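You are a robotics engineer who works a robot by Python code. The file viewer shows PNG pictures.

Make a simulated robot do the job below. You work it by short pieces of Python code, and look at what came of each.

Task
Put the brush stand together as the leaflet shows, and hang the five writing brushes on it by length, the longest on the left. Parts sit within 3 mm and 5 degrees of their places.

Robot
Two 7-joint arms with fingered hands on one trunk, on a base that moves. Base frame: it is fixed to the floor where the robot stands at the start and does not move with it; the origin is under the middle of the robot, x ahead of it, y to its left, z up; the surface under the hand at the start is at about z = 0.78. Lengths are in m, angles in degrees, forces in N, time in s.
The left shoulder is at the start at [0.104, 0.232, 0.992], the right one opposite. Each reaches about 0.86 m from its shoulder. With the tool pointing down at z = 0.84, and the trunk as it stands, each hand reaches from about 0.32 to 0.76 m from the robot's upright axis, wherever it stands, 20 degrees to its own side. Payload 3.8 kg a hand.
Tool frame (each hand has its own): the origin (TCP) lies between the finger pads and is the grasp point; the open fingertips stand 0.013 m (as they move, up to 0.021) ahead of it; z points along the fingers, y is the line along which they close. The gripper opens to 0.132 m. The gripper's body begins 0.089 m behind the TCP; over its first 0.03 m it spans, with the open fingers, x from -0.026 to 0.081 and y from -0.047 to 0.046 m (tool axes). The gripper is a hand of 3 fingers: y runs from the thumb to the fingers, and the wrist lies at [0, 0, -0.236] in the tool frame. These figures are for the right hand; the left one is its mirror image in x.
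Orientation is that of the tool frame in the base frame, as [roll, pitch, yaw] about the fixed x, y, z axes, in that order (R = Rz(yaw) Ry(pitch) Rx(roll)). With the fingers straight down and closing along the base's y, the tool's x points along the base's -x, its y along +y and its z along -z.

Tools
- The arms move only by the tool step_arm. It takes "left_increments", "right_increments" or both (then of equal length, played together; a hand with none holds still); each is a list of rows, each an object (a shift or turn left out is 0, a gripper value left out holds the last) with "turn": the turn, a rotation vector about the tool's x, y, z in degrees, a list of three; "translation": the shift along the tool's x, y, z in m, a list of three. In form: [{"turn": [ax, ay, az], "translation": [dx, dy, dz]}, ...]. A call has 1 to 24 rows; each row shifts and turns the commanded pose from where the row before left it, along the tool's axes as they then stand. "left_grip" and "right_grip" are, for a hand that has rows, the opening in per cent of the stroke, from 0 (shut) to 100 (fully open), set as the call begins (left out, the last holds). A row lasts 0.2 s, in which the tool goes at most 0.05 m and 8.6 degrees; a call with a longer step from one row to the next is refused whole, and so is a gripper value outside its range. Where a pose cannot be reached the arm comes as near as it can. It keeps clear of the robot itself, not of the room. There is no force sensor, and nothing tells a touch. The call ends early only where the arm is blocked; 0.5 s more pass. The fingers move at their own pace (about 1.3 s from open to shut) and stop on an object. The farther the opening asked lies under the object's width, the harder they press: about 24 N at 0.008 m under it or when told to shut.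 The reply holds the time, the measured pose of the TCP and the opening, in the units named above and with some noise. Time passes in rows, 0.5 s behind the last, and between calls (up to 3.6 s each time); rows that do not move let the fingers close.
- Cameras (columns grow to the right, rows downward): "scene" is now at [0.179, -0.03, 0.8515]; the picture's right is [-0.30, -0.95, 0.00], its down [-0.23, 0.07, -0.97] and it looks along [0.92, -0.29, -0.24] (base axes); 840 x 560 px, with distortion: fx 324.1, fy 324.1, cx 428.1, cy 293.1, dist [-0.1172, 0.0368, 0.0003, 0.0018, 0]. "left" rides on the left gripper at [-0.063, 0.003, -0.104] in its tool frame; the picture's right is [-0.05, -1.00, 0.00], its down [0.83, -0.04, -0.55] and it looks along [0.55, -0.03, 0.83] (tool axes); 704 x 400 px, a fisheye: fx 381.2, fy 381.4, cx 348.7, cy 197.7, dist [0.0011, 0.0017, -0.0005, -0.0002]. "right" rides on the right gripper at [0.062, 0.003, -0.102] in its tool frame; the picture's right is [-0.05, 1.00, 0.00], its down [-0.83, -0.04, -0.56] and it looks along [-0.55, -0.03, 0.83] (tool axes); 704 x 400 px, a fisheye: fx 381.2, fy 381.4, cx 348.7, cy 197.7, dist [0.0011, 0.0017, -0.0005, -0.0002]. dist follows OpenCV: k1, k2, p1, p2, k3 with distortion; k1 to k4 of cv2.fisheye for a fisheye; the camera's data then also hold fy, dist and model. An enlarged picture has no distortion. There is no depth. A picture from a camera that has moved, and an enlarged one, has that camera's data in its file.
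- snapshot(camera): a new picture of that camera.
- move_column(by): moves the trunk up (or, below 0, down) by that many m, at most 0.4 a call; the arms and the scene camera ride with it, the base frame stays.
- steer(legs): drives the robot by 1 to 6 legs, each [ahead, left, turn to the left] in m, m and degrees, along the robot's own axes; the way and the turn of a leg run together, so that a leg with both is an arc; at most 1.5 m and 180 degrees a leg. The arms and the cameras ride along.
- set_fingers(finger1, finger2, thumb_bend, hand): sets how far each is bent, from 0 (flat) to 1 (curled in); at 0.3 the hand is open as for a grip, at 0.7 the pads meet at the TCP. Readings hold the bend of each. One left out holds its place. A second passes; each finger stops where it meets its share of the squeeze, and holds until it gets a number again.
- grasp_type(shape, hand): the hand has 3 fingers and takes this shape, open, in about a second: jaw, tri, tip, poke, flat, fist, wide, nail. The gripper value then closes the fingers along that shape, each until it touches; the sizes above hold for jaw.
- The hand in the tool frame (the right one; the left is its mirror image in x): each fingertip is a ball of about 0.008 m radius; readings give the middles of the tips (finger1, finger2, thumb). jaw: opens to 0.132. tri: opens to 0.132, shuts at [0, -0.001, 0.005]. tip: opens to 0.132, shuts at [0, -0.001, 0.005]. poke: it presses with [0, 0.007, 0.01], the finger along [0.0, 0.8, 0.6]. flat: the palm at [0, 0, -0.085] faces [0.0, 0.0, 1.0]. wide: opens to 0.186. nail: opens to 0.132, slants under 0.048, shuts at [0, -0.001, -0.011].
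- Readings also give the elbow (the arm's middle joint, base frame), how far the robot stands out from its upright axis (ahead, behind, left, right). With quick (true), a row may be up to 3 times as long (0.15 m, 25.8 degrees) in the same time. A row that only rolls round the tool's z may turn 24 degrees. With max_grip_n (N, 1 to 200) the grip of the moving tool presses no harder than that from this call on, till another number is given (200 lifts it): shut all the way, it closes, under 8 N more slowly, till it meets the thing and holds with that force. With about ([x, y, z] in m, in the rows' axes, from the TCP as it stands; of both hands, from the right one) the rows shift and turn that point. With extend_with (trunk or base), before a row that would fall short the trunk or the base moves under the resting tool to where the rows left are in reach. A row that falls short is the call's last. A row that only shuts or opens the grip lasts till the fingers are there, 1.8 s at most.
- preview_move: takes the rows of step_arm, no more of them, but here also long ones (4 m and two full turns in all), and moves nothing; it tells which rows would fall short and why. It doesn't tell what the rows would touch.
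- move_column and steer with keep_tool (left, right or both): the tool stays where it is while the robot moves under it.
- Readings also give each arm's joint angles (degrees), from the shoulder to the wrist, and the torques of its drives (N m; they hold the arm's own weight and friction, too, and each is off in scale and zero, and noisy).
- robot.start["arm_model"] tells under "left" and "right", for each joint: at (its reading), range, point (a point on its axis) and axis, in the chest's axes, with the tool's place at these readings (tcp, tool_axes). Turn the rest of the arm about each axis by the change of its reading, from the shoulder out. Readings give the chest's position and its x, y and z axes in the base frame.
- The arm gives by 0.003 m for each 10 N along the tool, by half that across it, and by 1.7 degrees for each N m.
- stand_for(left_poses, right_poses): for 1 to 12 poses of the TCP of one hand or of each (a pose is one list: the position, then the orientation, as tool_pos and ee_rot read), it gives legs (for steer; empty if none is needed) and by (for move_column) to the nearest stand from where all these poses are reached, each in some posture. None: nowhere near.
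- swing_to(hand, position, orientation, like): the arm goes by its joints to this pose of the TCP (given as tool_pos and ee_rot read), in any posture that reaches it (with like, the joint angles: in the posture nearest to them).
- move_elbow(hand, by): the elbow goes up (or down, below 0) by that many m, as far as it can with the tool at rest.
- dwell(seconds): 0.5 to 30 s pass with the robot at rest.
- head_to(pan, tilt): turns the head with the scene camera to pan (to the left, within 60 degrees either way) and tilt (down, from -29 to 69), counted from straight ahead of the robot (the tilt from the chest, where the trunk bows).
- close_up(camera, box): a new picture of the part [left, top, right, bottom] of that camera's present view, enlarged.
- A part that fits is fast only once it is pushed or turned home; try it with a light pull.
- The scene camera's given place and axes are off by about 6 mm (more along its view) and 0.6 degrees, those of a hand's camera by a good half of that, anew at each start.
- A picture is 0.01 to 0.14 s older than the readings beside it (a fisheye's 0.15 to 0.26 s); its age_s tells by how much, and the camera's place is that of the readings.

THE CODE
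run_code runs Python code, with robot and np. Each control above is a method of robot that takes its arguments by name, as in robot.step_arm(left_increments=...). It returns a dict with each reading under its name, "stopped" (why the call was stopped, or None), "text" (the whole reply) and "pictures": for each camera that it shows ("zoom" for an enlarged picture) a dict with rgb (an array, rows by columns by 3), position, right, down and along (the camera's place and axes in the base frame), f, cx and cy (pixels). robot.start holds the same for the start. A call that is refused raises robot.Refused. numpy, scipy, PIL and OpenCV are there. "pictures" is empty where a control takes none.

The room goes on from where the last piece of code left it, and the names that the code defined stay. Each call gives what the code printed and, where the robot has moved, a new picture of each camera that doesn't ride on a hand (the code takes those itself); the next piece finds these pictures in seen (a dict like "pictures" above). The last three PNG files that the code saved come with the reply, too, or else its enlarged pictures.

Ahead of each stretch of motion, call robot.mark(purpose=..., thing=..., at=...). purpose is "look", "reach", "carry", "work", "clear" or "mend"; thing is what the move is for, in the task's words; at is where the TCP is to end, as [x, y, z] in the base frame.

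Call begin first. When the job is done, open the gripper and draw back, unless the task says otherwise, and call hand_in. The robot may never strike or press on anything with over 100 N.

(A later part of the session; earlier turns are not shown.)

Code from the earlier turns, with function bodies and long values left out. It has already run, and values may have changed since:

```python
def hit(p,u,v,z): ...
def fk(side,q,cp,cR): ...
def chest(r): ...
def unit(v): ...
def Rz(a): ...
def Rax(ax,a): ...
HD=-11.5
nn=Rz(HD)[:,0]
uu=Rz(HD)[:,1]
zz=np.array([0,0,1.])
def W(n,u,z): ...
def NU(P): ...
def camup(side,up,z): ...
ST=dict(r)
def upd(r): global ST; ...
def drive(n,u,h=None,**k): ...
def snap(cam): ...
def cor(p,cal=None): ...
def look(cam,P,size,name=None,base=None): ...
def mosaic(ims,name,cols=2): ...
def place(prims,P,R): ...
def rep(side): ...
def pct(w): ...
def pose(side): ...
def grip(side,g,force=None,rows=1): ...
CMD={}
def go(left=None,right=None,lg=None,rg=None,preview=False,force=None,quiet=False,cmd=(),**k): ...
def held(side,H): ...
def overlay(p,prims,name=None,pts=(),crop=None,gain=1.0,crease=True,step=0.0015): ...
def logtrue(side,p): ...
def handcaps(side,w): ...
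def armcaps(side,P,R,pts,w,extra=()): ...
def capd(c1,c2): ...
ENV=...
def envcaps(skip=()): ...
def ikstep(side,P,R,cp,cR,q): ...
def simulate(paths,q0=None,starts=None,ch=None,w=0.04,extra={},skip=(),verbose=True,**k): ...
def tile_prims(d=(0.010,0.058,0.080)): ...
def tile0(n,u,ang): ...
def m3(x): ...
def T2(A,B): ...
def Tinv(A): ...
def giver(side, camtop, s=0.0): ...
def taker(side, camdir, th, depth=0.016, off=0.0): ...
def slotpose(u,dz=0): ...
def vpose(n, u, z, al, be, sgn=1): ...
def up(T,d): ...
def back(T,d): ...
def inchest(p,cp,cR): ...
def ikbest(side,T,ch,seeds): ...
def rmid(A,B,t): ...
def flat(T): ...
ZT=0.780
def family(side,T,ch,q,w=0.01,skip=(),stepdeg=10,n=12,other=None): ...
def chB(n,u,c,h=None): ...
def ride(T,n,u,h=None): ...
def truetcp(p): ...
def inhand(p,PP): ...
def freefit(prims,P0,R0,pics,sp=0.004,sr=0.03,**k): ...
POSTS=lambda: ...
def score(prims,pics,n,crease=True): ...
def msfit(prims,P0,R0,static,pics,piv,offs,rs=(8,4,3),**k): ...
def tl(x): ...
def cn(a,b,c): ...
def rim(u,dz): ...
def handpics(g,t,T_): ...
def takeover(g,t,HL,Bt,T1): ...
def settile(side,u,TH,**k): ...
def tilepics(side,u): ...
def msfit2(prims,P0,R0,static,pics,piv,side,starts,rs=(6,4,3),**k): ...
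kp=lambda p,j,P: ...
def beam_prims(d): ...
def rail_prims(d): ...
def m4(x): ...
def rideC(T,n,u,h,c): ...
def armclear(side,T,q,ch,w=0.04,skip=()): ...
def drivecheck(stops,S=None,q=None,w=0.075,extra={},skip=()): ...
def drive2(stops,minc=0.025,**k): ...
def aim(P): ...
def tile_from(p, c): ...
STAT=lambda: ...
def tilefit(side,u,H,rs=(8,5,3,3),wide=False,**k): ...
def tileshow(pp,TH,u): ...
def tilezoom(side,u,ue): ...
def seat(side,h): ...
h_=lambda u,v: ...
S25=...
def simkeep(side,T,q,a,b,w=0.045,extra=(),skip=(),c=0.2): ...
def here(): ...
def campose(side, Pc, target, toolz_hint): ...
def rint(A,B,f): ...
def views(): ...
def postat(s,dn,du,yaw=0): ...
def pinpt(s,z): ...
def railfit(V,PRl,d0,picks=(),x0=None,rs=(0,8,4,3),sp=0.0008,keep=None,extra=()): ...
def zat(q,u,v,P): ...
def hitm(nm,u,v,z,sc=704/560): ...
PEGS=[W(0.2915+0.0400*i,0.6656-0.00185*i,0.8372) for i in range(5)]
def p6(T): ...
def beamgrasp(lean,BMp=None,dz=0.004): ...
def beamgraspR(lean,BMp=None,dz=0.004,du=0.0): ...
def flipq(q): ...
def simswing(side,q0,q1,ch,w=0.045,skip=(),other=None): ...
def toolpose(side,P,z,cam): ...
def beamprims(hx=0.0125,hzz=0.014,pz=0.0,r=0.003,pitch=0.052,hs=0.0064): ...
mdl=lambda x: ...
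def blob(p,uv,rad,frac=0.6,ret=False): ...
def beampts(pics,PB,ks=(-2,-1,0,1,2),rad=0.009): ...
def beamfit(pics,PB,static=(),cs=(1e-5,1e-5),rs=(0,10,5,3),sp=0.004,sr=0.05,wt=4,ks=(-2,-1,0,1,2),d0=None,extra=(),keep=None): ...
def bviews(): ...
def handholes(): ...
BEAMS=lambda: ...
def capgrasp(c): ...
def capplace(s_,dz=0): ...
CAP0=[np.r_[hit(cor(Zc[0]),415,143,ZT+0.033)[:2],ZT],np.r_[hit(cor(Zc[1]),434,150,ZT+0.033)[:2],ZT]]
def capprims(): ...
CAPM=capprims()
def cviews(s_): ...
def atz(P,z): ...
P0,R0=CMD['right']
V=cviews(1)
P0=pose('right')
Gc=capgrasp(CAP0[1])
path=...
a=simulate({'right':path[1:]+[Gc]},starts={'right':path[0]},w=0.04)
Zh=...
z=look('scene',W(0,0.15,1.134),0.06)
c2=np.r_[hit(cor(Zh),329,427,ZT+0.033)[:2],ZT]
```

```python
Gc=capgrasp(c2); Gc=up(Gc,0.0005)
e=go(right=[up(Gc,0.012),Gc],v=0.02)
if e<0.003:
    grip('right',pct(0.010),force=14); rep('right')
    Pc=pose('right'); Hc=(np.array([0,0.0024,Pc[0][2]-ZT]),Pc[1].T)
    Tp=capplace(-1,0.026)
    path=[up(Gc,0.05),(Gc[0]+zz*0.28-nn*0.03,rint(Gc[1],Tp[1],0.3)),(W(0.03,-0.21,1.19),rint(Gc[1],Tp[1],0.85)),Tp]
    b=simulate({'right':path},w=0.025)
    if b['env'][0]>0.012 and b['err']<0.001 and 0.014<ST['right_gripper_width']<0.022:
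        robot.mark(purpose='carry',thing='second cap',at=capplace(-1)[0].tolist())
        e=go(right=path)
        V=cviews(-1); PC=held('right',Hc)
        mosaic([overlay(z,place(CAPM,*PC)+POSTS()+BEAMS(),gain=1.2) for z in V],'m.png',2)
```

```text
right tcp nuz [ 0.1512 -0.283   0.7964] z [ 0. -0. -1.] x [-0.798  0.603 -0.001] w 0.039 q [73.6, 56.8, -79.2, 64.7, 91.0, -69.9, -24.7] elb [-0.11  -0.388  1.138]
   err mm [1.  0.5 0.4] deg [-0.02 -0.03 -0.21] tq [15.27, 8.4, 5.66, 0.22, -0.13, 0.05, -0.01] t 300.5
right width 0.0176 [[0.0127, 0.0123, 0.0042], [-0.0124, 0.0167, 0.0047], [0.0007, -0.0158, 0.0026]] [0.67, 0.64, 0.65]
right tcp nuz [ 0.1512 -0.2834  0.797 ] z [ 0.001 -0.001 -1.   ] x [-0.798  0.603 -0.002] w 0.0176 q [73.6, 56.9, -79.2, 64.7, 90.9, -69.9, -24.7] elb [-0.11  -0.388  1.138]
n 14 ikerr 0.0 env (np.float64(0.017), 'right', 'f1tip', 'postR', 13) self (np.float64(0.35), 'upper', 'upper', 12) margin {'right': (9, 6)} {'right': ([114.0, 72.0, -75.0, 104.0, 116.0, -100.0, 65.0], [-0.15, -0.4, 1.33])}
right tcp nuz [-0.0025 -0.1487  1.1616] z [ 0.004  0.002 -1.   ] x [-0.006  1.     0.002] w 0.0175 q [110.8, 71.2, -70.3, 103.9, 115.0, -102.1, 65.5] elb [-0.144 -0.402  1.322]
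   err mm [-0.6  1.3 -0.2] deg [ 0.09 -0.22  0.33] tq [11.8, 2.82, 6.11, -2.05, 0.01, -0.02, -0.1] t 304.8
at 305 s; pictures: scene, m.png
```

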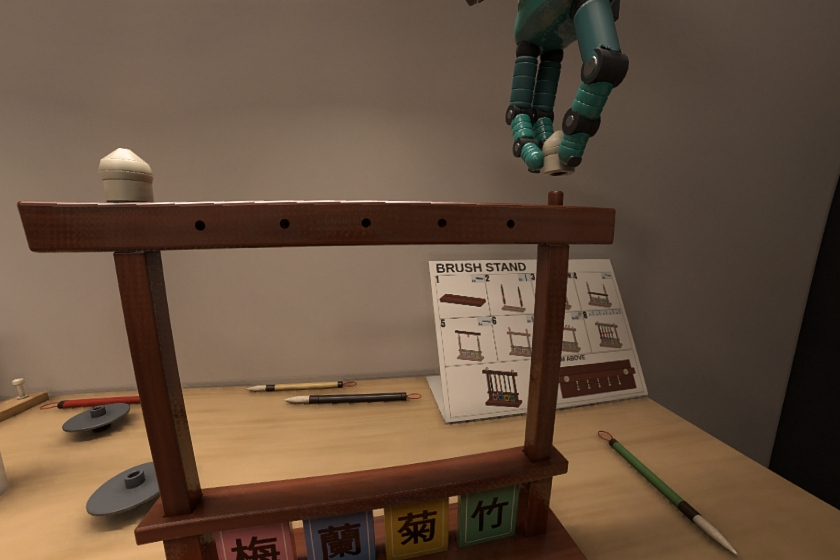

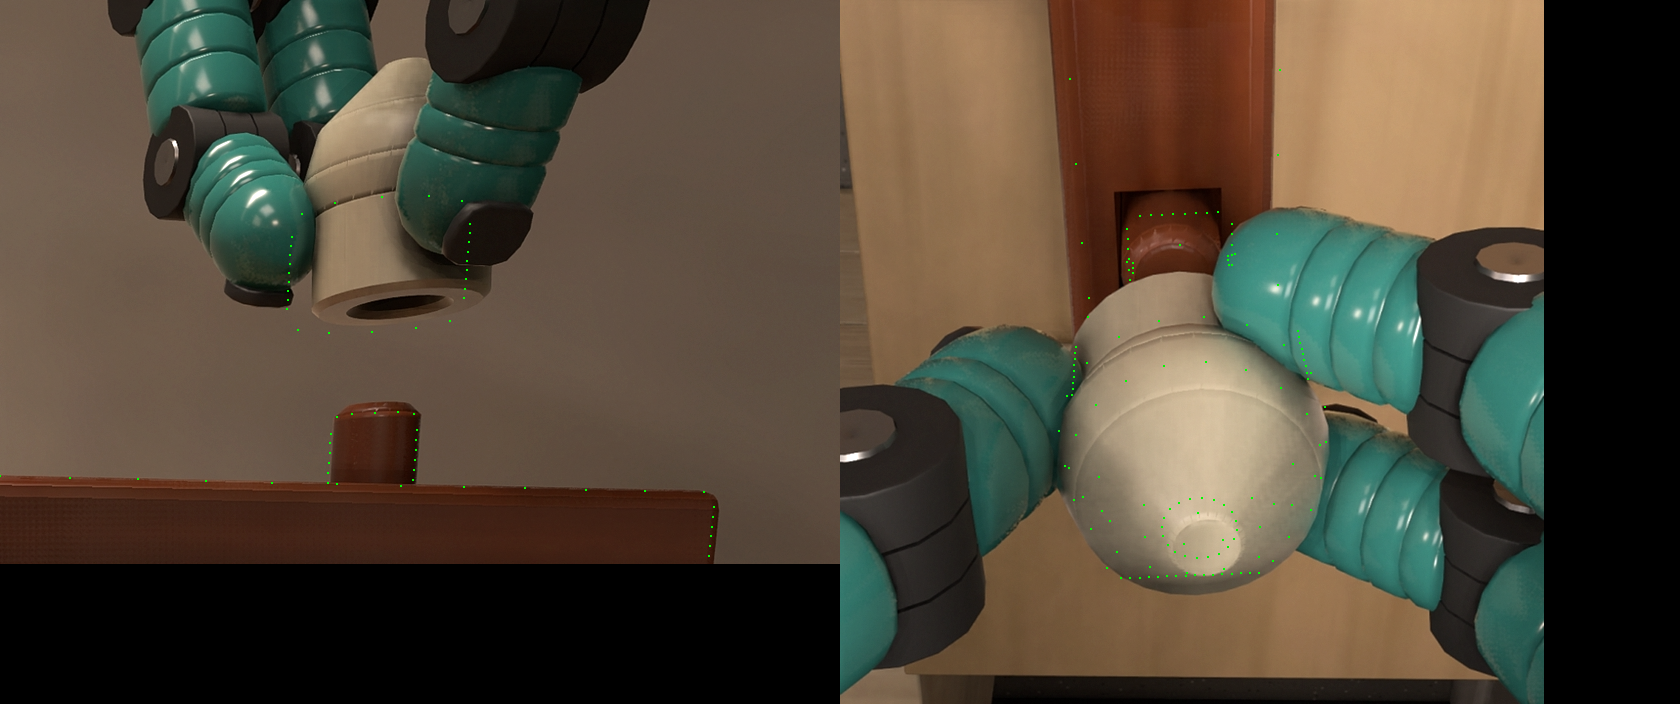

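```python
P0,R0=pose('right'); Pa=P0-nn*0.0014+uu*0.0036
e=go(right=[(Pa-zz*0.006,R0),(Pa-zz*0.0115,R0)],v=0.006)
d=pose('right')[0]-CMD['right'][0]; d[2]=0
e=go(right=[(CMD['right'][0]-d*0.8-zz*0.002,R0),(CMD['right'][0]-d*0.8-zz*0.0075,R0)],cmd=True,v=0.004)
V=cviews(-1)
mosaic([overlay(z,[],gain=1.2) for z in V],'m.png',2)
```

```text
right tcp nuz [-0.0038 -0.1451  1.1503] z [ 0.001  0.003 -1.   ] x [-0.007  1.     0.003] w 0.0175 q [109.6, 71.2, -70.5, 105.2, 114.4, -100.8, 66.2] elb [-0.145 -0.402  1.318]
   err mm [ 0.1 -0.1  0.2] deg [0.09 0.15 0.07] tq [11.83, 2.71, 6.21, -1.53, -0.09, 0.06, -0.04] t 306.0
right tcp nuz [-0.0053 -0.1466  1.1423] z [ 0.001  0.004 -1.   ] x [-0.005  1.     0.004] w 0.0177 q [110.4, 71.9, -72.2, 106.4, 114.5, -99.2, 66.3] elb [-0.144 -0.403  1.318]
   err mm [-1.3 -1.6 -0.3] deg [ 0.17  0.15 -0.03] tq [11.77, 2.83, 6.42, -1.64, 0.02, 0.11, -0.03] t 307.0
at 307 s; pictures: scene, m.png
```

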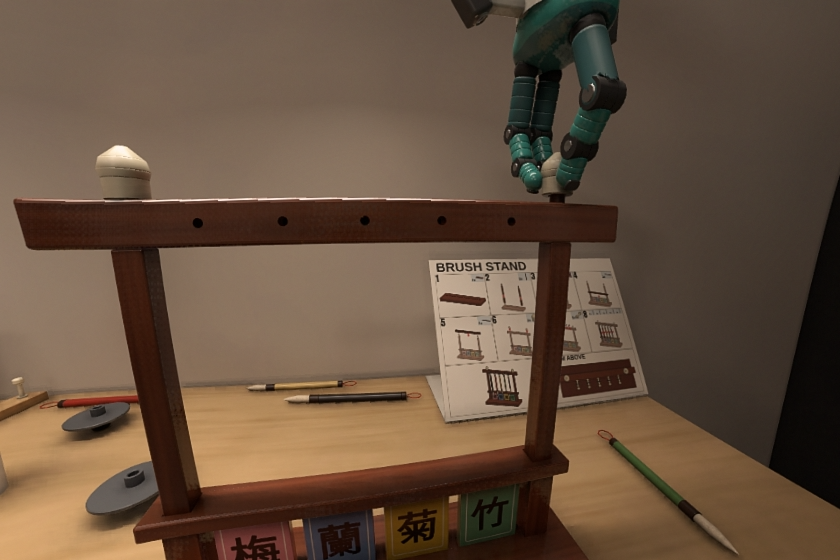

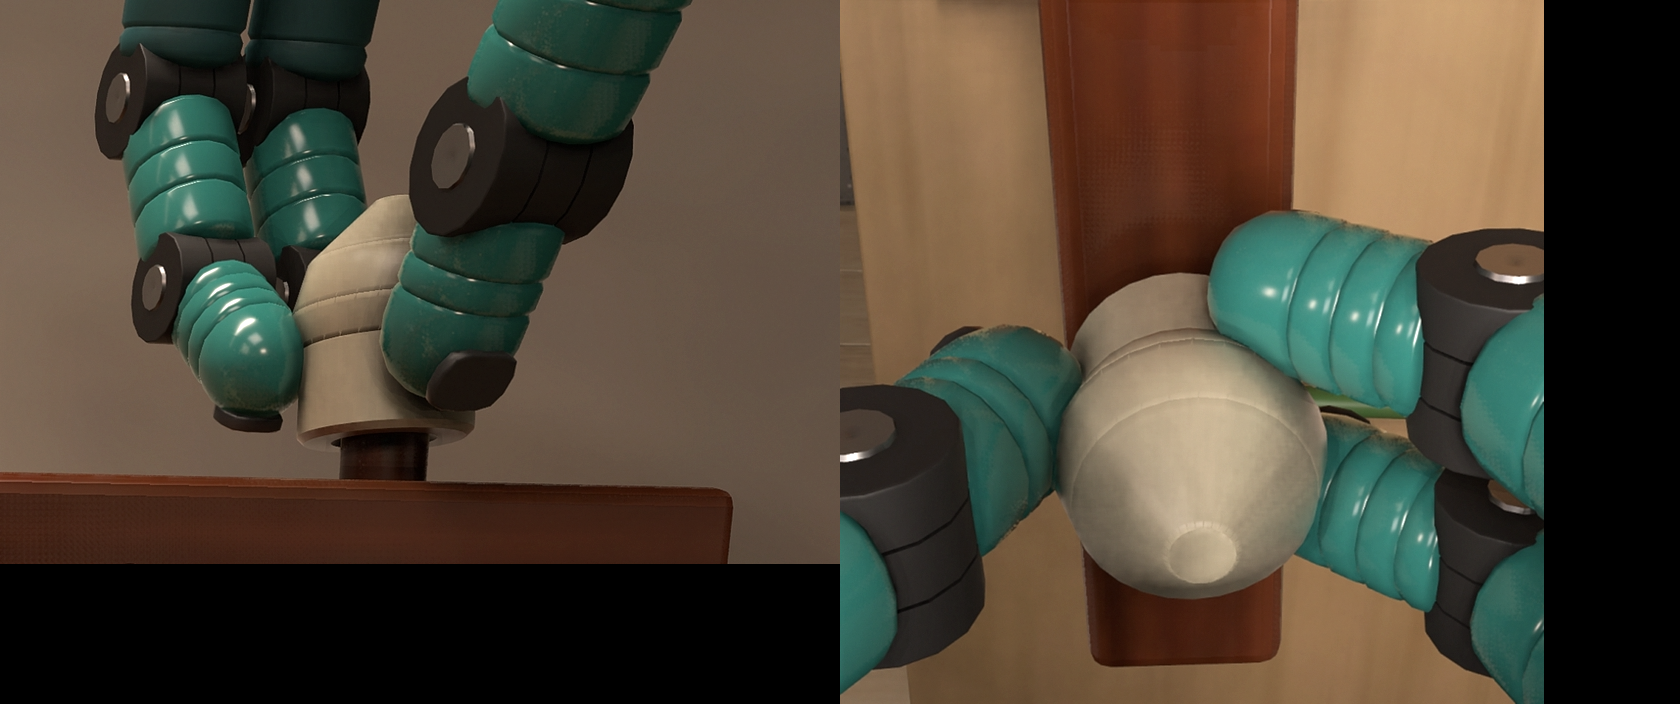

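```python
P0,R0=CMD['right']
e=go(right=[(P0-zz*0.0085+nn*0.0008+uu*0.0004,R0)],cmd=True,v=0.005)
V=cviews(-1)
mosaic([overlay(z,[],gain=1.2) for z in V],'m.png',2)
```

```text
right tcp nuz [-0.0035 -0.1453  1.1352] z [ 0.003  0.002 -1.   ] x [-0.007  1.     0.002] w 0.0175 q [109.7, 71.8, -72.4, 106.8, 113.7, -98.5, 66.3] elb [-0.144 -0.405  1.314]
   err mm [-0.4 -0.8  1.2] deg [0.02 0.08 0.07] tq [11.05, 2.23, 5.29, -1.33, 0.08, 0.1, -0.08] t 308.3
at 308 s; pictures: scene, m.png
```

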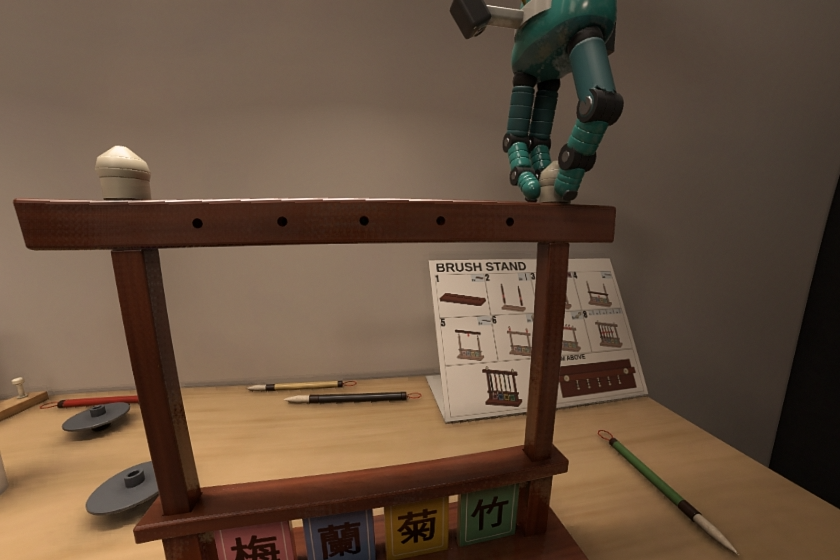

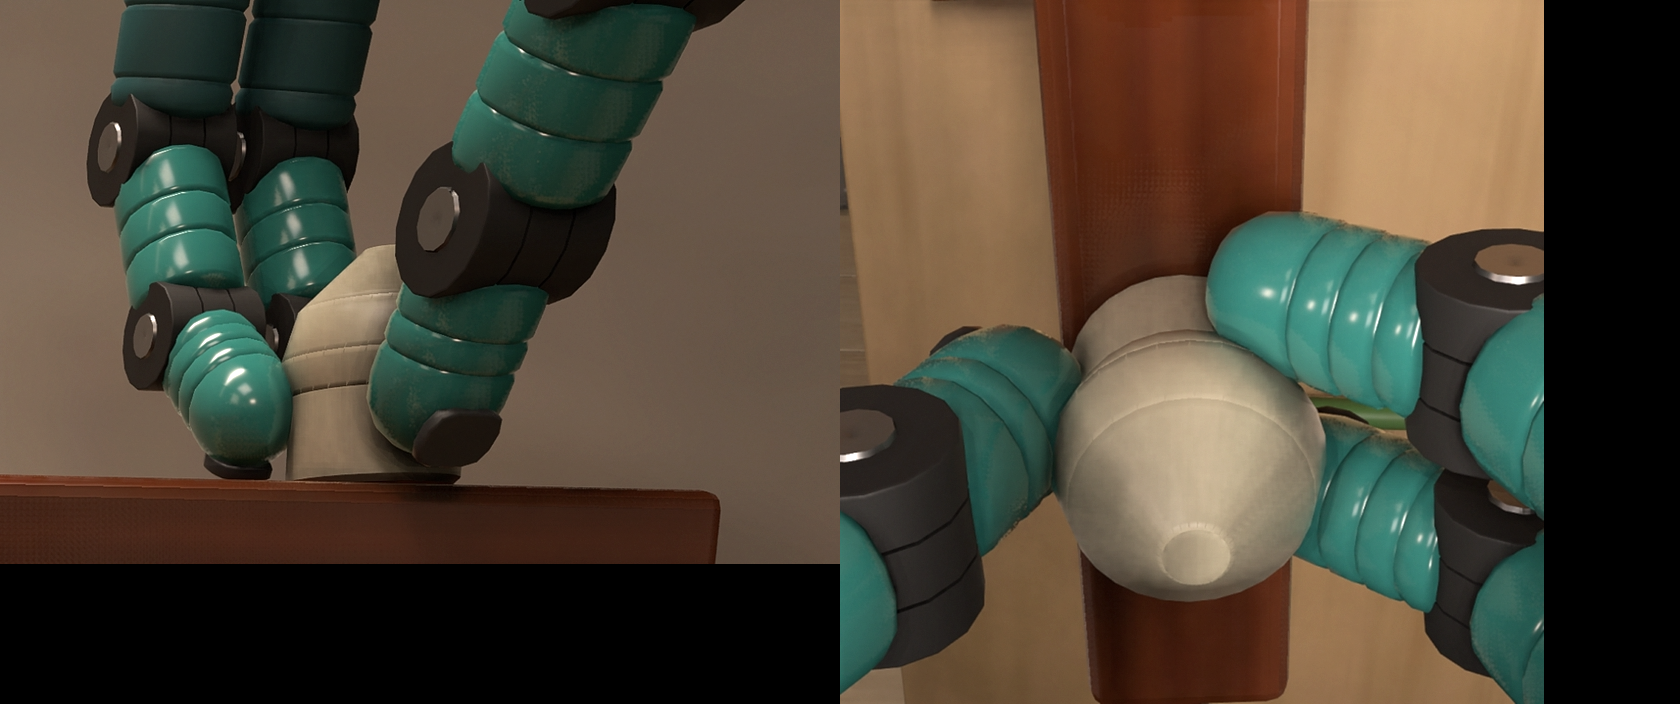

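```python
ENV['capR']=(W(0,-0.15,1.13),W(0,-0.15,1.141),0.013)
a=cor(S25)
print('wall S25',[NU(hit(a,u,v,ZT)).round(3) for u,v in [(640,252),(830,267),(380,231)]],'holder far',NU(hit(a,617,211,0.7985)),NU(hit(a,618,270,ZT)),'leaf2 corner',NU(hit(a,12,500,ZT)),NU(hit(a,332,234,ZT)))
print('wall L45',[hitm('red',x_,y_,ZT).round(3) for x_,y_ in [(120,246),(300,245),(540,244)]],[hitm('yel_tip',x_,y_,ZT).round(3) for x_,y_ in [(10,145),(550,140)]],hitm('blk_loop',380,33,ZT))
print([(k,NU(v[0]).round(3),NU(v[1]).round(3),v[2]) for k,v in ENV.items() if k.startswith('leafB') or k in('holder','pegs','pegs2','roll')])
print(fk.__doc__, robot.start.keys())
```

```text
wall S25 [array([0.489, 0.637, 0.78 ]), array([0.486, 0.583, 0.78 ]), array([0.494, 0.716, 0.78 ])] holder far [0.4687 0.6396 0.7985] [0.4726 0.6404 0.78  ] leaf2 corner [0.2957 0.7394 0.78  ] [0.4884 0.7287 0.78  ]
wall L45 [array([0.483, 0.627, 0.78 ]), array([0.476, 0.518, 0.78 ]), array([0.465, 0.351, 0.78 ])] [array([0.463, 0.288, 0.78 ]), array([0.454, 0.141, 0.78 ])] [ 0.4376 -0.1361  0.78  ]
[('roll', array([0.189, 0.485, 0.795]), array([0.189, 0.485, 0.945]), 0.037), ('leafB0', array([0.307, 0.763, 0.78 ]), array([0.458, 0.745, 1.047]), 0.013), ('leafB1', array([0.309, 0.803, 0.78 ]), array([0.46 , 0.785, 1.047]), 0.013), ('leafB2', array([0.311, 0.843, 0.78 ]), array([0.462, 0.825, 1.047]), 0.013), ('leafB3', array([0.313, 0.883, 0.78 ]), array([0.464, 0.865, 1.047]), 0.013), ('leafB4', array([0.315, 0.923, 0.78 ]), array([0.466, 0.905, 1.047]), 0.013), ('leafB5', array([0.317, 0.963, 0.78 ]), array([0.468, 0.945, 1.047]), 0.013), ('leafB6', array([0.319, 1.003, 0.78 ]), array([0.47 , 0.985, 1.047]), 0.013), ('leafB7', array([0.321, 1.043, 0.78 ]), array([0.472, 1.025, 1.047]), 0.013), ('holder', array([0.29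 , 0.668, 0.781]), array([0.47 , 0.664, 0.781]), 0.022), ('pegs', array([0.295, 0.668, 0.825]), array([0.46 , 0.664, 0.825]), 0.008), ('pegs2', array([0.295, 0.668, 0.81 ]), array([0.46 , 0.664, 0.81 ]), 0.008)]
None dict_keys(['stopped', 'text', 'clock', 'left_tool_pos', 'left_ee_rot', 'left_gripper_width', 'left_shape', 'left_bend', 'left_fingertips', 'left_joint angles', 'left_joint torques', 'left_elbow', 'right_tool_pos', 'right_ee_rot', 'right_gripper_width', 'right_shape', 'right_bend', 'right_fingertips', 'right_joint angles', 'right_joint torques', 'right_elbow', 'trunk travel left (down, up)', 'robot x, y, heading', 'stands out', 'chest position', 'chest axes', 'head pan, tilt', 'pictures', 'arm_model'])
at 308 s; pictures: none, as the robot has not moved
```

```python
wn=unit(nn-0.06*uu); wt_=unit(uu+0.06*nn); w0=W(0.446,0,1.0)
ENV['wall']=(w0+wn*300-wt_*2,w0+wn*300+wt_*2,300.0)
def brace(uh,gap=0.001,al=12):
    R=Rax(uu,-al)@camup('right',-nn,-zz); return (W(0.012+0.0225+gap,uh-0.008,1.114),R)
print((Rz(-HD)@brace(0)[1]).round(2))
def peggrasp(i,tilt=0,yaw=0,P=None):
    R=Rax(uu,-tilt)@Rz(yaw)@camup('left',-nn,-zz); P=PEGS[i] if P is None else P
    return (P-zz*0.006-R[:,2]*0.0045-R[:,1]*0.003,R)
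def pegins(uh,gap,cam=uu):
    R=camup('left',cam,nn); return (W(-0.012-0.0385-0.014-gap+0.0015,uh,1.105)-R[:,1]*0.003,R)
def cycle(i,uh,P_,I_,qs,st,cam=uu,tilt=0,prevst=None):
    print('=== peg',i+1,'hole',uh)
    chp=chB(P_[0],P_[1],0.2,P_[2]); chi=chB(I_[0],I_[1],0.2,I_[2])
    qr=simkeep('right',st['right'],qs['right'],prevst,P_,w=0.0)
    D=Rz(P_[2]-prevst[2]); L=(W(P_[0],P_[1],0)+D@(st['left'][0]-W(prevst[0],prevst[1],0)),D@st['left'][1]); print('left at P',NU(L[0]).round(2))
    G=peggrasp(i,tilt); via=(W(0.12,0.56,1.07),rint(L[1],G[1],0.7))
    a=simulate({'left':[via,back(G,0.12),G],'right':[brace(uh,0.012)]},q0={'left':qs['left'],'right':qr},starts={'left':L,'right':st['right']},ch=chp,w={'left':0.022,'right':0.0},skip=('pegs','pegs2','holder'))
    pre=pegins(uh,0.06,cam); D=Rz(P_[2]-I_[2]); Lp=(W(P_[0],P_[1],0)+D@(pre[0]-W(I_[0],I_[1],0)),D@pre[1]); print('ride pose at P',NU(Lp[0]).round(2))
    b=simulate({'left':[up(G,0.05),(G[0]+zz*0.2-nn*0.08,G[1]),(W(0.05,0.42,1.10),rint(G[1],Lp[1],0.5)),Lp]},q0=a['q'],starts=a['starts'],ch=chp,w={'left':0.006,'right':0.0},skip=('pegs','pegs2','holder'),extra=PEGX)
    qr=simkeep('right',b['starts']['right'],b['q']['right'],P_,I_,w=0.0)
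    c=simulate({'left':[pegins(uh,-0.014,cam)],'right':[brace(uh)]},q0={'left':b['q']['left'],'right':qr},starts={'left':pre,'right':b['starts']['right']},ch=chi,w={'left':0.006,'right':0.0},skip=('tbeam',))
    return c['q'],{'left':pre,'right':brace(uh,0.012)}
PEGX={'left':[('peg',(0,0.003,0),(0,0.003,0.05),0.004)]}
K=here(); R0_=pose('right'); chk=chest(ST)
s=simulate({'right':[up(R0_,0.04),(W(0.05,-0.11,1.17),rint(R0_[1],brace(0)[1],0.7)),brace(-0.104,0.012)]},w=0.02,skip=('capR','postR'))
qs,st=s['q'],s['starts']; prev=K
for i,uh,P_,I_,tl in [(0,-0.104,(-0.40,0.36,HD-25),(-0.57,0.07,HD+5),0),(2,0,(-0.36,0.40,HD-35),(-0.57,0.15,HD+5),0),(4,0.104,(-0.33,0.45,HD-38),(-0.57,0.24,HD+5),11)]:
    qs,st=cycle(i,uh,P_,I_,qs,st,uu,tl,prev); prev=I_
```

```text
[[-0.98 -0.    0.21]
 [ 0.    1.   -0.  ]
 [-0.21 -0.   -0.98]]
n 15 ikerr 0.0001 env (np.float64(0.01), 'right', 'f1b', 'tbeam', 14) self (np.float64(0.35), 'upper', 'upper', 1) margin {'right': (12, 6)} {'right': ([109.0, 67.0, -75.0, 107.0, 101.0, -91.0, -20.0], [-0.13, -0.38, 1.31])}
=== peg 1 hole -0.104
keep 0.0002 (np.float64(0.01), 'f1b', 'tbeam', np.float64(1.0)) [105.  58. -74.  67. 100. -89. -82.] [-0.29 -0.13  1.28]
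left at P [0.19 0.63 1.12]
n 15 ikerr 0.0001 env (np.float64(0.01), 'right', 'f1b', 'tbeam', 14) self (np.float64(0.351), 'upper', 'upper', 0) margin {'left': (18, 6), 'right': (26, 6)} {'left': ([57.0, 70.0, -52.0, 51.0, 86.0, -80.0, -73.0], [0.0, 0.73, 1.13]), 'right': ([105.0, 58.0, -74.0, 67.0, 100.0, -89.0, -82.0], [-0.29, -0.13, 1.28])}
ride pose at P [-0.1  -0.01  1.11]
n 27 ikerr 0.0165 env (np.float64(-0.009), 'left', 'peg', 'tbeam', 20) self (np.float64(0.056), 'fore1', 'upper', 26) margin {'left': (0, 4)} {'left': ([146.0, -11.0, -111.0, 94.0, 51.0, -94.0, -36.0], [-0.21, 0.27, 1.34])}
keep 0.0001 (np.float64(0.01), 'f1b', 'tbeam', np.float64(1.0)) [107.  58. -77.  71.  96. -90. -48.] [-0.24 -0.29  1.29]
n 4 ikerr 0.0002 env (np.float64(0.006), 'right', 'thb', 'capR', 3) self (np.float64(0.039), 'thc', 'cam', 3) margin {'left': (13, 2), 'right': (25, 6)} {'left': ([139.0, -9.0, -117.0, 83.0, 45.0, -85.0, -41.0], [-0.33, 0.1, 1.32]), 'right': ([107.0, 59.0, -77.0, 75.0, 97.0, -90.0, -46.0], [-0.24, -0.3, 1.29])}
=== peg 3 hole 0
keep 0.0002 (np.float64(0.01), 'f1b', 'tbeam', np.float64(1.0)) [106.  48. -74.  57. 100. -90. -93.] [-0.29 -0.07  1.28]
left at P [-0.13 -0.02  1.11]
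n 27 ikerr 0.0522 env (np.float64(0.005), 'left', 'thtip', 'tbeam', 5) self (np.float64(0.047), 'fore1', 'upper', 0) margin {'left': (0, 4), 'right': (25, 6)} {'left': ([86.0, 77.0, -126.0, 50.0, 139.0, -58.0, -82.0], [0.11, 0.68, 1.21]), 'right': ([108.0, 48.0, -73.0, 75.0, 100.0, -88.0, -73.0], [-0.29, -0.07, 1.29])}
ride pose at P [-0.11 -0.    1.11]
n 27 ikerr 0.0481 env (np.float64(-0.007), 'left', 'peg', 'tbeam', 20) self (np.float64(0.049), 'fore2', 'upper', 26) margin {'left': (0, 4)} {'left': ([156.0, -13.0, -118.0, 99.0, 58.0, -85.0, -26.0], [-0.23, 0.29, 1.36])}
keep 0.0002 (np.float64(0.01), 'f1b', 'tbeam', np.float64(1.0)) [108.  55. -78.  70.  97. -90. -46.] [-0.23 -0.2   1.29]
n 4 ikerr 0.0002 env (np.float64(0.081), 'right', 'thc', 'capR', 3) self (np.float64(0.039), 'thc', 'cam', 3) margin {'left': (11, 2), 'right': (25, 6)} {'left': ([146.0, -10.0, -123.0, 89.0, 50.0, -80.0, -32.0], [-0.36, 0.17, 1.34]), 'right': ([108.0, 56.0, -78.0, 74.0, 97.0, -90.0, -43.0], [-0.23, -0.2, 1.29])}
=== peg 5 hole 0.104
keep 0.0002 (np.float64(0.01), 'f1b', 'tbeam', np.float64(1.0)) [107.  50. -73.  73. 101. -89. -81.] [-0.29 -0.03  1.28]
left at P [-0.11  0.04  1.11]
n 27 ikerr 0.0713 env (np.float64(0.005), 'left', 'thtip', 'tbeam', 4) self (np.float64(0.064), 'fore1', 'upper', 0) margin {'left': (0, 4), 'right': (26, 6)} {'left': ([87.0, 78.0, -125.0, 54.0, 131.0, -46.0, -72.0], [0.15, 0.71, 1.22]), 'right': ([110.0, 47.0, -73.0, 86.0, 101.0, -87.0, -63.0], [-0.28, -0.01, 1.3])}
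ride pose at P [-0.1   0.05  1.11]
n 27 ikerr 0.0505 env (np.float64(-0.011), 'left', 'peg', 'tbeam', 21) self (np.float64(0.038), 'peg', 'f1b', 22) margin {'left': (0, 4)} {'left': ([155.0, -10.0, -118.0, 102.0, 56.0, -87.0, -25.0], [-0.19, 0.34, 1.37])}
keep 0.0002 (np.float64(0.007), 'f1c', 'capL', np.float64(0.0)) [109.  53. -79.  70.  97. -90. -45.] [-0.23 -0.1   1.29]
n 4 ikerr 0.0002 env (np.float64(-0.001), 'right', 'f1c', 'capL', 3) self (np.float64(0.039), 'thc', 'cam', 3) margin {'left': (13, 2), 'right': (25, 6)} {'left': ([146.0, -8.0, -123.0, 92.0, 48.0, -81.0, -31.0], [-0.35, 0.27, 1.35]), 'right': ([109.0, 55.0, -78.0, 73.0, 97.0, -90.0, -42.0], [-0.23, -0.1, 1.3])}
at 308 s; pictures: none, as the robot has not moved
```

```python
def wr(T): return T[0]-T[1][:,2]*0.236
def wpath(A,B_,fs=(0.35,0.7),bulge=np.zeros(3),rf=None):
    out=[]
    for k,f in enumerate(fs):
        R=rint(A[1],B_[1],f if rf is None else rf[k]); out.append((wr(A)*(1-f)+wr(B_)*f+bulge*4*f*(1-f)+R[:,2]*0.236,R))
    return out+[B_]
def mv(T,a,b):
    D=Rz(b[2]-a[2]); return (W(b[0],b[1],0)+D@(T[0]-W(a[0],a[1],0)),D@T[1])
def ub(uh): return float(np.clip(uh,-0.078,0.080))
def bwait(uh): T=brace(ub(uh),0.02); return (T[0]+zz*0.008,T[1])
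PST=[(-0.36,0.38,HD-12),(-0.345,0.40,HD-17),(-0.335,0.41,HD-23),(-0.33,0.43,HD-32),(-0.33,0.45,HD-36)]
IST=[(-0.60,u+0.07,HD+14) for u in (-0.104,-0.052,0,0.052,0.104)]
UH=[-0.104,-0.052,0,0.052,0.104]; TILT=[0,0,0,0,11]
def rideT(i):   # left hand's pose at the holder station, in which it rides to and from the beam
    G=peggrasp(i); return (W(PEGS[i]@nn*0+0.0,0,0)*0+G[0]+zz*0.21-nn*0.10-uu*0.06,G[1])
def cycle(i,qs,st,prev):
    uh,P_,I_=UH[i],PST[i],IST[i]; print('=== peg',i+1,'hole',uh)
    chp=chB(P_[0],P_[1],0.2,P_[2]); chi=chB(I_[0],I_[1],0.2,I_[2]); sk=('pegs','pegs2','holder')
    qr=simkeep('right',st['right'],qs['right'],prev,P_,w=0.0)
    L=mv(st['left'],prev,P_); G=peggrasp(i,TILT[i]); print('left at P',NU(L[0]).round(2))
    a=simulate({'left':[back(G,0.10),G]},q0={'left':qs['left'],'right':qr},starts={'left':L,'right':st['right']},ch=chp,w={'left':0.022,'right':0.0},skip=sk+('tbeam',))
    b=simulate({'left':[up(G,0.05),rideT(i)]},q0=a['q'],starts=a['starts'],ch=chp,w={'left':0.006,'right':0.0},skip=sk+('tbeam',),extra=PEGX)
    qr=simkeep('right',b['starts']['right'],b['q']['right'],P_,I_,w=0.0)
    L=mv(rideT(i),P_,I_); pre=pegins(uh,0.04); print('left at I',NU(L[0]).round(2))
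    c=simulate({'left':wpath(L,pre,rf=(0.25,0.7))+[pegins(uh,0.012)],'right':[brace(ub(uh),0.012)]},q0={'left':b['q']['left'],'right':qr},starts={'left':L,'right':st['right']},ch=chi,w={'left':0.006,'right':0.0},extra=PEGX)
    d=simulate({'left':[pegins(uh,-0.014)],'right':[brace(ub(uh))]},q0=c['q'],starts=c['starts'],ch=chi,w={'left':0.006,'right':0.0},skip=('tbeam',))
    if i<4:
        Ln=mv(rideT(i+1),PST[i+1],I_); o=pegins(uh,0.03)
        e=simulate({'left':[o]+wpath(o,Ln,rf=(0.35,0.8)),'right':[brace(ub(uh),0.02),bwait(UH[i+1])]},q0=d['q'],starts=d['starts'],ch=chi,w={'left':0.022,'right':0.0},skip=('tbeam',))
        return e['q'],e['starts']
    return None,None
s=simulate({'right':[up(R0_,0.04),(W(0.05,-0.10,1.18),rint(R0_[1],brace(0)[1],0.7)),bwait(-0.104)]},w=0.02,skip=('capR','postR'))
qs,st=s['q'],s['starts']; prev=K
for i in range(5):
    qs,st=cycle(i,qs,st,prev); prev=IST[i]
```

```text
0001 env (np.float64(0.032), 'right', 'thc', 'capR', 9) self (np.float64(0.351), 'upper', 'upper', 8) margin {'left': (19, 6)} {'left': ([68.0, 54.0, -53.0, 50.0, 77.0, -84.0, -70.0], [0.0, 0.74, 1.11])}
n 8 ikerr 0.0 env (np.float64(0.032), 'right', 'thc', 'capR', 7) self (np.float64(0.35), 'upper', 'upper', 7) margin {'left': (10, 6)} {'left': ([78.0, 71.0, -48.0, 90.0, 92.0, -105.0, -42.0], [-0.02, 0.8, 1.2])}
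keep 0.0 (np.float64(0.02), 'f1tip', 'tbeam', np.float64(1.0)) [110.  49. -79.  60.  96. -92. -41.] [-0.21 -0.29  1.3 ]
left at I [-0.2   0.41  1.05]
n 21 ikerr 0.0 env (np.float64(0.004), 'left', 'peg', 'tbeam', 20) self (np.float64(0.054), 'peg', 'f1tip', 20) margin {'left': (10, 6), 'right': (23, 6)} {'left': ([121.0, 6.0, -104.0, 99.0, 17.0, -94.0, -54.0], [-0.32, 0.14, 1.28]), 'right': ([110.0, 51.0, -81.0, 64.0, 97.0, -90.0, -39.0], [-0.21, -0.3, 1.3])}
n 2 ikerr 0.0001 env (np.float64(0.014), 'right', 'thc', 'capR', 1) self (np.float64(0.041), 'thc', 'cam', 1) margin {'left': (23, 6), 'right': (25, 6)} {'left': ([120.0, 6.0, -104.0, 94.0, 17.0, -90.0, -54.0], [-0.32, 0.14, 1.27]), 'right': ([110.0, 52.0, -81.0, 68.0, 97.0, -90.0, -37.0], [-0.21, -0.31, 1.3])}
n 22 ikerr 0.0 env (np.float64(0.015), 'right', 'thc', 'capR', 0) self (np.float64(0.049), 'thb', 'cam', 0) margin {'left': (12, 6), 'right': (24, 6)} {'left': ([96.0, 80.0, -78.0, 89.0, 104.0, -91.0, -43.0], [-0.51, 0.49, 1.27]), 'right': ([112.0, 45.0, -82.0, 57.0, 97.0, -91.0, -41.0], [-0.2, -0.27, 1.3])}
=== peg 2 hole -0.052
keep 0.0 (np.float64(0.02), 'f1tip', 'tbeam', np.float64(1.0)) [104.  80. -76.  91. 104. -88. -72.] [-0.28 -0.13  1.3 ]
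left at P [0.23 0.61 1.05]
n 8 ikerr 0.0001 env (np.float64(0.027), 'left', 'thc', 'leafB0', 7) self (np.float64(0.348), 'upper', 'upper', 0) margin {'left': (26, 6)} {'left': ([77.0, 60.0, -82.0, 48.0, 100.0, -73.0, -70.0], [0.05, 0.74, 1.15])}
n 8 ikerr 0.0 env (np.float64(0.036), 'left', 'thc', 'leafB0', 0) self (np.float64(0.348), 'upper', 'upper', 7) margin {'left': (24, 6)} {'left': ([96.0, 80.0, -79.0, 89.0, 104.0, -91.0, -43.0], [0.01, 0.8, 1.27])}
keep 0.0002 (np.float64(0.02), 'f1tip', 'tbeam', np.float64(1.0)) [110.  53. -81.  63.  97. -91. -42.] [-0.21 -0.26  1.3 ]
left at I [-0.21  0.49  1.05]
n 21 ikerr 0.0 env (np.float64(0.004), 'left', 'peg', 'tbeam', 20) self (np.float64(0.047), 'peg', 'f1b', 20) margin {'left': (14, 6), 'right': (24, 6)} {'left': ([128.0, 4.0, -109.0, 99.0, 24.0, -91.0, -46.0], [-0.33, 0.17, 1.31]), 'right': ([110.0, 55.0, -82.0, 67.0, 97.0, -90.0, -40.0], [-0.21, -0.27, 1.3])}
n 2 ikerr 0.0001 env (np.float64(0.033), 'right', 'thc', 'capR', 1) self (np.float64(0.039), 'thc', 'cam', 1) margin {'left': (26, 6), 'right': (25, 6)} {'left': ([127.0, 4.0, -110.0, 94.0, 23.0, -87.0, -47.0], [-0.33, 0.17, 1.3]), 'right': ([110.0, 56.0, -82.0, 71.0, 98.0, -90.0, -38.0], [-0.21, -0.28, 1.3])}
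n 23 ikerr 0.0001 env (np.float64(0.034), 'right', 'thc', 'capR', 0) self (np.float64(0.048), 'thb', 'cam', 0) margin {'left': (15, 6), 'right': (24, 6)} {'left': ([107.0, 85.0, -96.0, 87.0, 109.0, -86.0, -46.0], [-0.53, 0.55, 1.29]), 'right': ([112.0, 45.0, -82.0, 57.0, 98.0, -91.0, -41.0], [-0.21, -0.21, 1.3])}
=== peg 3 hole 0
keep 0.0002 (np.float64(0.02), 'f1tip', 'tbeam', np.float64(1.0)) [107.  71. -76.  93. 104. -87. -67.] [-0.27 -0.1   1.3 ]
left at P [0.27 0.6  1.05]
n 8 ikerr 0.0001 env (np.float64(0.019), 'left', 'thc', 'leafB0', 6) self (np.float64(0.347), 'upper', 'upper', 1) margin {'left': (31, 6)} {'left': ([81.0, 63.0, -97.0, 44.0, 114.0, -68.0, -74.0], [0.09, 0.72, 1.17])}
n 8 ikerr 0.0001 env (np.float64(0.023), 'left', 'thc', 'leafB0', 0) self (np.float64(0.346), 'upper', 'upper', 6) margin {'left': (30, 6)} {'left': ([107.0, 85.0, -96.0, 87.0, 109.0, -85.0, -46.0], [0.04, 0.79, 1.3])}
keep 0.0002 (np.float64(0.02), 'f1tip', 'tbeam', np.float64(1.0)) [110.  53. -82.  63.  98. -90. -42.] [-0.21 -0.21  1.3 ]
left at I [-0.23  0.59  1.05]
n 22 ikerr 0.0002 env (np.float64(0.004), 'left', 'peg', 'tbeam', 21) self (np.float64(0.047), 'peg', 'f1b', 21) margin {'left': (17, 6), 'right': (25, 6)} {'left': ([133.0, 2.0, -113.0, 99.0, 28.0, -89.0, -40.0], [-0.34, 0.2, 1.32]), 'right': ([110.0, 55.0, -82.0, 67.0, 98.0, -90.0, -40.0], [-0.21, -0.22, 1.3])}
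n 2 ikerr 0.0001 env (np.float64(0.081), 'right', 'thc', 'capR', 1) self (np.float64(0.039), 'thc', 'cam', 1) margin {'left': (25, 2), 'right': (25, 6)} {'left': ([132.0, 2.0, -115.0, 94.0, 27.0, -84.0, -42.0], [-0.34, 0.21, 1.32]), 'right': ([110.0, 56.0, -82.0, 71.0, 98.0, -90.0, -38.0], [-0.21, -0.23, 1.3])}
n 24 ikerr 0.0 env (np.float64(0.051), 'right', 'f1c', 'capL', 23) self (np.float64(0.048), 'thb', 'cam', 0) margin {'left': (15, 4), 'right': (24, 6)} {'left': ([116.0, 92.0, -112.0, 85.0, 112.0, -83.0, -48.0], [-0.57, 0.6, 1.31]), 'right': ([112.0, 45.0, -82.0, 57.0, 98.0, -91.0, -41.0], [-0.21, -0.16, 1.3])}
=== peg 4 hole 0.052
keep 0.0002 (np.float64(0.02), 'f1tip', 'tbeam', np.float64(1.0)) [110.  56. -75.  87. 103. -87. -66.] [-0.27 -0.05  1.3 ]
left at P [0.31 0.6  1.05]
n 8 ikerr 0.0001 env (np.float64(0.017), 'left', 'thc', 'leafB0', 4) self (np.float64(0.345), 'upper', 'upper', 0) margin {'left': (34, 3)} {'left': ([82.0, 69.0, -110.0, 41.0, 128.0, -65.0, -78.0], [0.14, 0.7, 1.18])}
n 8 ikerr 0.0001 env (np.float64(0.024), 'left', 'palm', 'leafB0', 0) self (np.float64(0.345), 'upper', 'upper', 7) margin {'left': (32, 3)} {'left': ([118.0, 92.0, -114.0, 85.0, 112.0, -82.0, -48.0], [0.07, 0.78, 1.31])}
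keep 0.0002 (np.float64(0.02), 'f1tip', 'tbeam', np.float64(1.0)) [111.  53. -82.  63.  98. -90. -42.] [-0.21 -0.16  1.3 ]
left at I [-0.28  0.7   1.05]
n 23 ikerr 0.0002 env (np.float64(0.004), 'left', 'peg', 'tbeam', 22) self (np.float64(0.047), 'peg', 'f1b', 22) margin {'left': (13, 4), 'right': (25, 6)} {'left': ([138.0, -0.0, -117.0, 99.0, 33.0, -86.0, -35.0], [-0.36, 0.24, 1.34]), 'right': ([110.0, 55.0, -82.0, 67.0, 98.0, -89.0, -40.0], [-0.21, -0.16, 1.3])}
n 2 ikerr 0.0001 env (np.float64(0.043), 'right', 'f1c', 'capL', 1) self (np.float64(0.039), 'thc', 'cam', 1) margin {'left': (22, 2), 'right': (26, 6)} {'left': ([137.0, -1.0, -119.0, 94.0, 31.0, -82.0, -37.0], [-0.35, 0.24, 1.33]), 'right': ([110.0, 56.0, -82.0, 71.0, 98.0, -89.0, -38.0], [-0.21, -0.17, 1.3])}
n 24 ikerr 0.0001 env (np.float64(0.03), 'right', 'f1c', 'capL', 23) self (np.float64(0.048), 'thb', 'cam', 0) margin {'left': (15, 4), 'right': (25, 6)} {'left': ([121.0, 89.0, -122.0, 76.0, 116.0, -81.0, -53.0], [-0.56, 0.65, 1.32]), 'right': ([111.0, 49.0, -82.0, 60.0, 98.0, -90.0, -41.0], [-0.21, -0.13, 1.3])}
=== peg 5 hole 0.104
keep 0.0002 (np.float64(0.02), 'f1tip', 'tbeam', np.float64(1.0)) [111.  50. -75.  83. 103. -87. -67.] [-0.28 -0.02  1.3 ]
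left at P [0.35 0.6  1.05]
n 8 ikerr 0.0 env (np.float64(0.012), 'left', 'plate', 'wall', 7) self (np.float64(0.345), 'upper', 'upper', 0) margin {'left': (24, 3)} {'left': ([85.0, 75.0, -119.0, 52.0, 128.0, -48.0, -71.0], [0.15, 0.71, 1.21])}
n 8 ikerr 0.0 env (np.float64(0.012), 'left', 'plate', 'wall', 0) self (np.float64(0.345), 'upper', 'upper', 7) margin {'left': (24, 3)} {'left': ([121.0, 89.0, -122.0, 76.0, 116.0, -81.0, -53.0], [0.1, 0.76, 1.32])}
keep 0.0002 (np.float64(0.02), 'f1tip', 'tbeam', np.float64(1.0)) [110.  57. -82.  66.  98. -90. -44.] [-0.22 -0.12  1.3 ]
left at I [-0.28  0.79  1.05]
n 24 ikerr 0.0002 env (np.float64(0.004), 'left', 'peg', 'tbeam', 23) self (np.float64(0.047), 'peg', 'f1b', 23) margin {'left': (13, 4), 'right': (25, 6)} {'left': ([140.0, -2.0, -119.0, 99.0, 34.0, -84.0, -33.0], [-0.37, 0.28, 1.34]), 'right': ([109.0, 58.0, -82.0, 69.0, 98.0, -89.0, -42.0], [-0.22, -0.13, 1.3])}
n 2 ikerr 0.0001 env (np.float64(0.017), 'right', 'f1c', 'capL', 1) self (np.float64(0.046), 'thc', 'cam', 1) margin {'left': (21, 2), 'right': (26, 6)} {'left': ([138.0, -2.0, -120.0, 94.0, 33.0, -80.0, -35.0], [-0.36, 0.28, 1.34]), 'right': ([109.0, 60.0, -82.0, 73.0, 98.0, -89.0, -39.0], [-0.22, -0.14, 1.3])}
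at 308 s; pictures: none, as the robot has not moved
```

```python
R0_=pose('right')
robot.mark(purpose='clear',thing='second cap',at=up(R0_,0.04)[0].tolist())
grip('right',pct(0.038),force=200)
e=go(right=[up(R0_,0.045)])
Rw=bwait(-0.104)
path=[(W(0.055,-0.105,1.18),rint(R0_[1],Rw[1],0.65)),up(Rw,0.02),Rw]
s=simulate({'right':path},w=0.02)
if s['env'][0]>0.008:
    robot.mark(purpose='reach',thing='back of the top beam, to steady it',at=Rw[0].tolist())
    e=go(right=path,rg=0,w=8)
    R52=snap('right')
    mosaic([overlay(R52,BEAMS()),overlay(look('scene',W(0,-0.12,1.125),0.16),BEAMS())],'m.png',2)
```

```text
right width 0.0375 [[0.0124, 0.0266, 0.0045], [-0.0121, 0.027, 0.0046], [-0.0006, -0.0279, 0.0039]] [0.59, 0.59, 0.59]
right tcp nuz [-0.0037 -0.142   1.18  ] z [ 0.001  0.004 -1.   ] x [-0.005  1.     0.004] w 0.0372 q [113.6, 70.2, -70.4, 101.7, 116.6, -103.8, 65.6] elb [-0.145 -0.395  1.332]
   err mm [-0.2  3.4 -0.2] deg [ 0.1   0.08 -0.14] tq [12.42, 1.87, 6.08, -2.15, -0.04, -0.09, -0.08] t 310.6
n 14 ikerr 0.0002 env (np.float64(0.015), 'right', 'thtip', 'capR', 2) self (np.float64(0.35), 'upper', 'upper', 0) margin {'right': (11, 6)} {'right': ([111.0, 62.0, -75.0, 103.0, 101.0, -91.0, -19.0], [-0.11, -0.36, 1.31])}
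right tcp nuz [ 0.0531 -0.0879  1.1209] z [ 0.207 -0.006 -0.978] x [-0.978 -0.003 -0.207] w 0.0002 q [107.3, 61.3, -70.0, 103.3, 98.5, -94.6, -18.7] elb [-0.111 -0.358  1.302]
   err mm [-1.4 -1.9 -1.1] deg [-0.35  0.08  0.11] tq [13.52, 4.14, 6.64, -1.69, -0.14, 0.05, 0.0] t 313.6
at 316 s; pictures: scene, m.png
```

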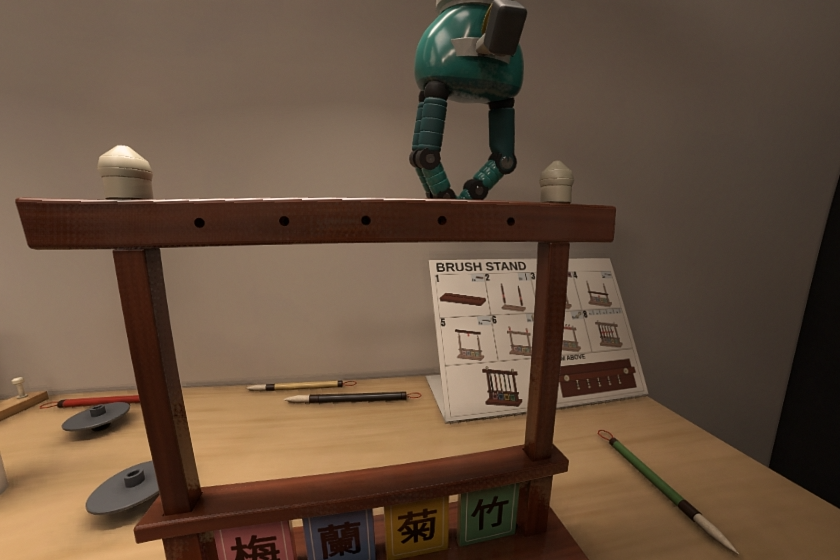

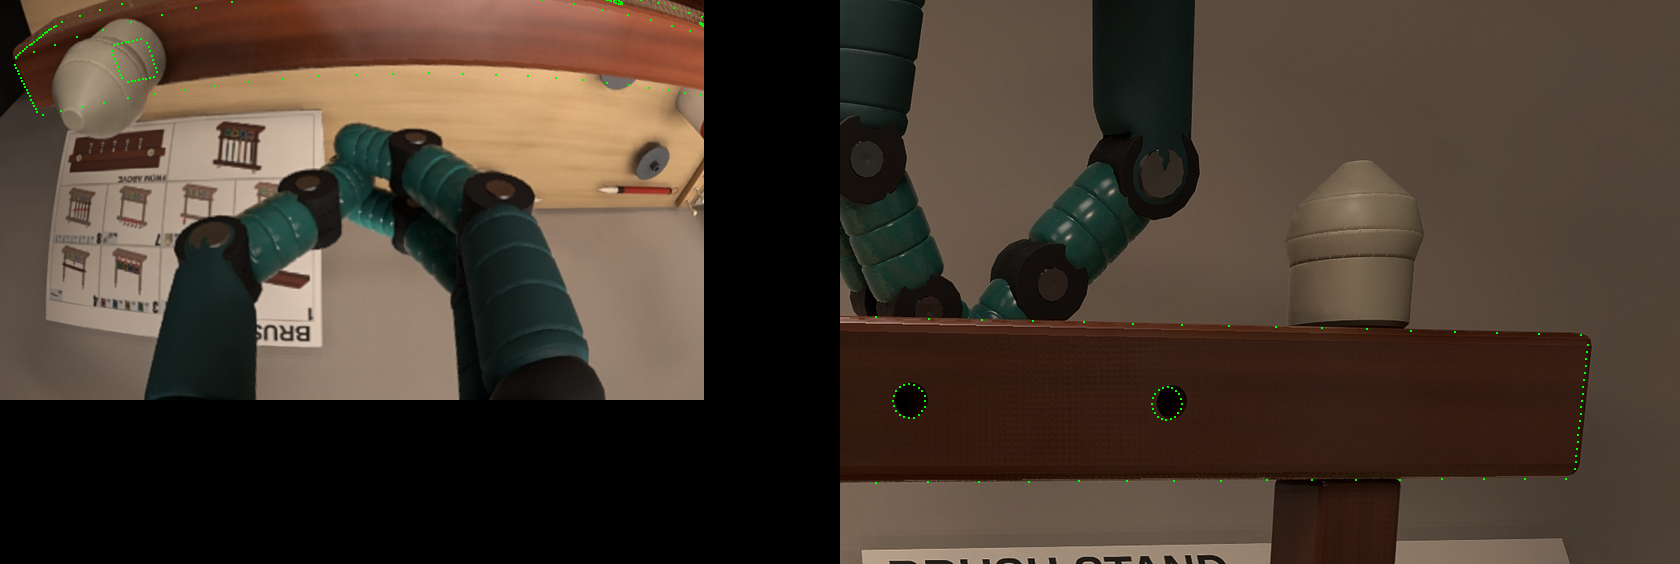

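```python
def drive_keep(stn,side='right'):
    o='left' if side=='right' else 'right'
    q=simkeep(side,pose(side),ST[side+'_joint angles'],here(),stn,w=0.0)
    x,y,h=ST['robot x, y, heading']; T=pose(o); cs=armcaps(o,*T,fk(o,ST[o+'_joint angles'],*chest(ST))[2],0.03,PEGX.get(o,())); worst=(9,); a=np.array(here())
    for t in np.linspace(0,1,12):
        v=a*(1-t)+np.array(stn)*t; D=Rz(v[2]-a[2]); f=lambda p:W(v[0],v[1],0)+D@(p-W(a[0],a[1],0))
        d=capd([(n_,f(p),f(q_),r_) for n_,p,q_,r_ in cs],envcaps())
        if d[0]<worst[0]: worst=(round(d[0],3),d[1],d[2],round(t,2))
    print('riding arm',worst)
    if worst[0]<0.03: raise RuntimeError('tight')
    P0=pose(side)[0]; r=drive(*stn,keep_tool=side); print('kept to mm',(Rz(-HD)@(pose(side)[0]-P0)*1e3).round(1),'t',ST['clock']); rep(side); rep(o)
G=peggrasp(0)
robot.mark(purpose='reach',thing='peg',at=G[0].tolist())
drive_keep(PST[0])
upd(robot.head_to(pan=25.0,tilt=15.0))
bs=snap('scene'); Zp=look('scene',PEGS[2]-zz*0.015,0.2,base=bs); Zl=look('scene',W(0.38,0.72,0.93),0.5,base=bs)
mosaic([overlay(Zp,[],pts=PEGS),overlay(Zl,[],pts=[ENV['leafB0'][0],ENV['leafB0'][1]])],'m.png',2)
```

```text
keep 0.0 (np.float64(0.018), 'f1a', 'tbeam', np.float64(0.0)) [ 98.  86. -70.  92. 102. -90. -72.] [-0.28 -0.15  1.28]
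riding arm (np.float64(0.207), 'peg', 'roll', np.float64(0.36))
base [-0.3617  0.3799] -23.0
kept to mm [0.9 1.8 0.2] t 325.3
right tcp nuz [ 0.054  -0.086   1.1211] z [ 0.213 -0.007 -0.977] x [-0.977  0.003 -0.213] w 0.0002 q [96.6, 85.4, -67.8, 91.9, 101.2, -90.6, -71.7] elb [-0.278 -0.152  1.279]
left tcp nuz [0.1536 0.7774 1.1189] z [ 0.254  0.032 -0.967] x [ 0.698 -0.698  0.16 ] w 0.0444 q [62.4, 104.6, -36.4, 100.9, 99.1, -90.4, -103.1] elb [-0.168  0.895  1.275]
at 330 s; pictures: scene, m.png
```

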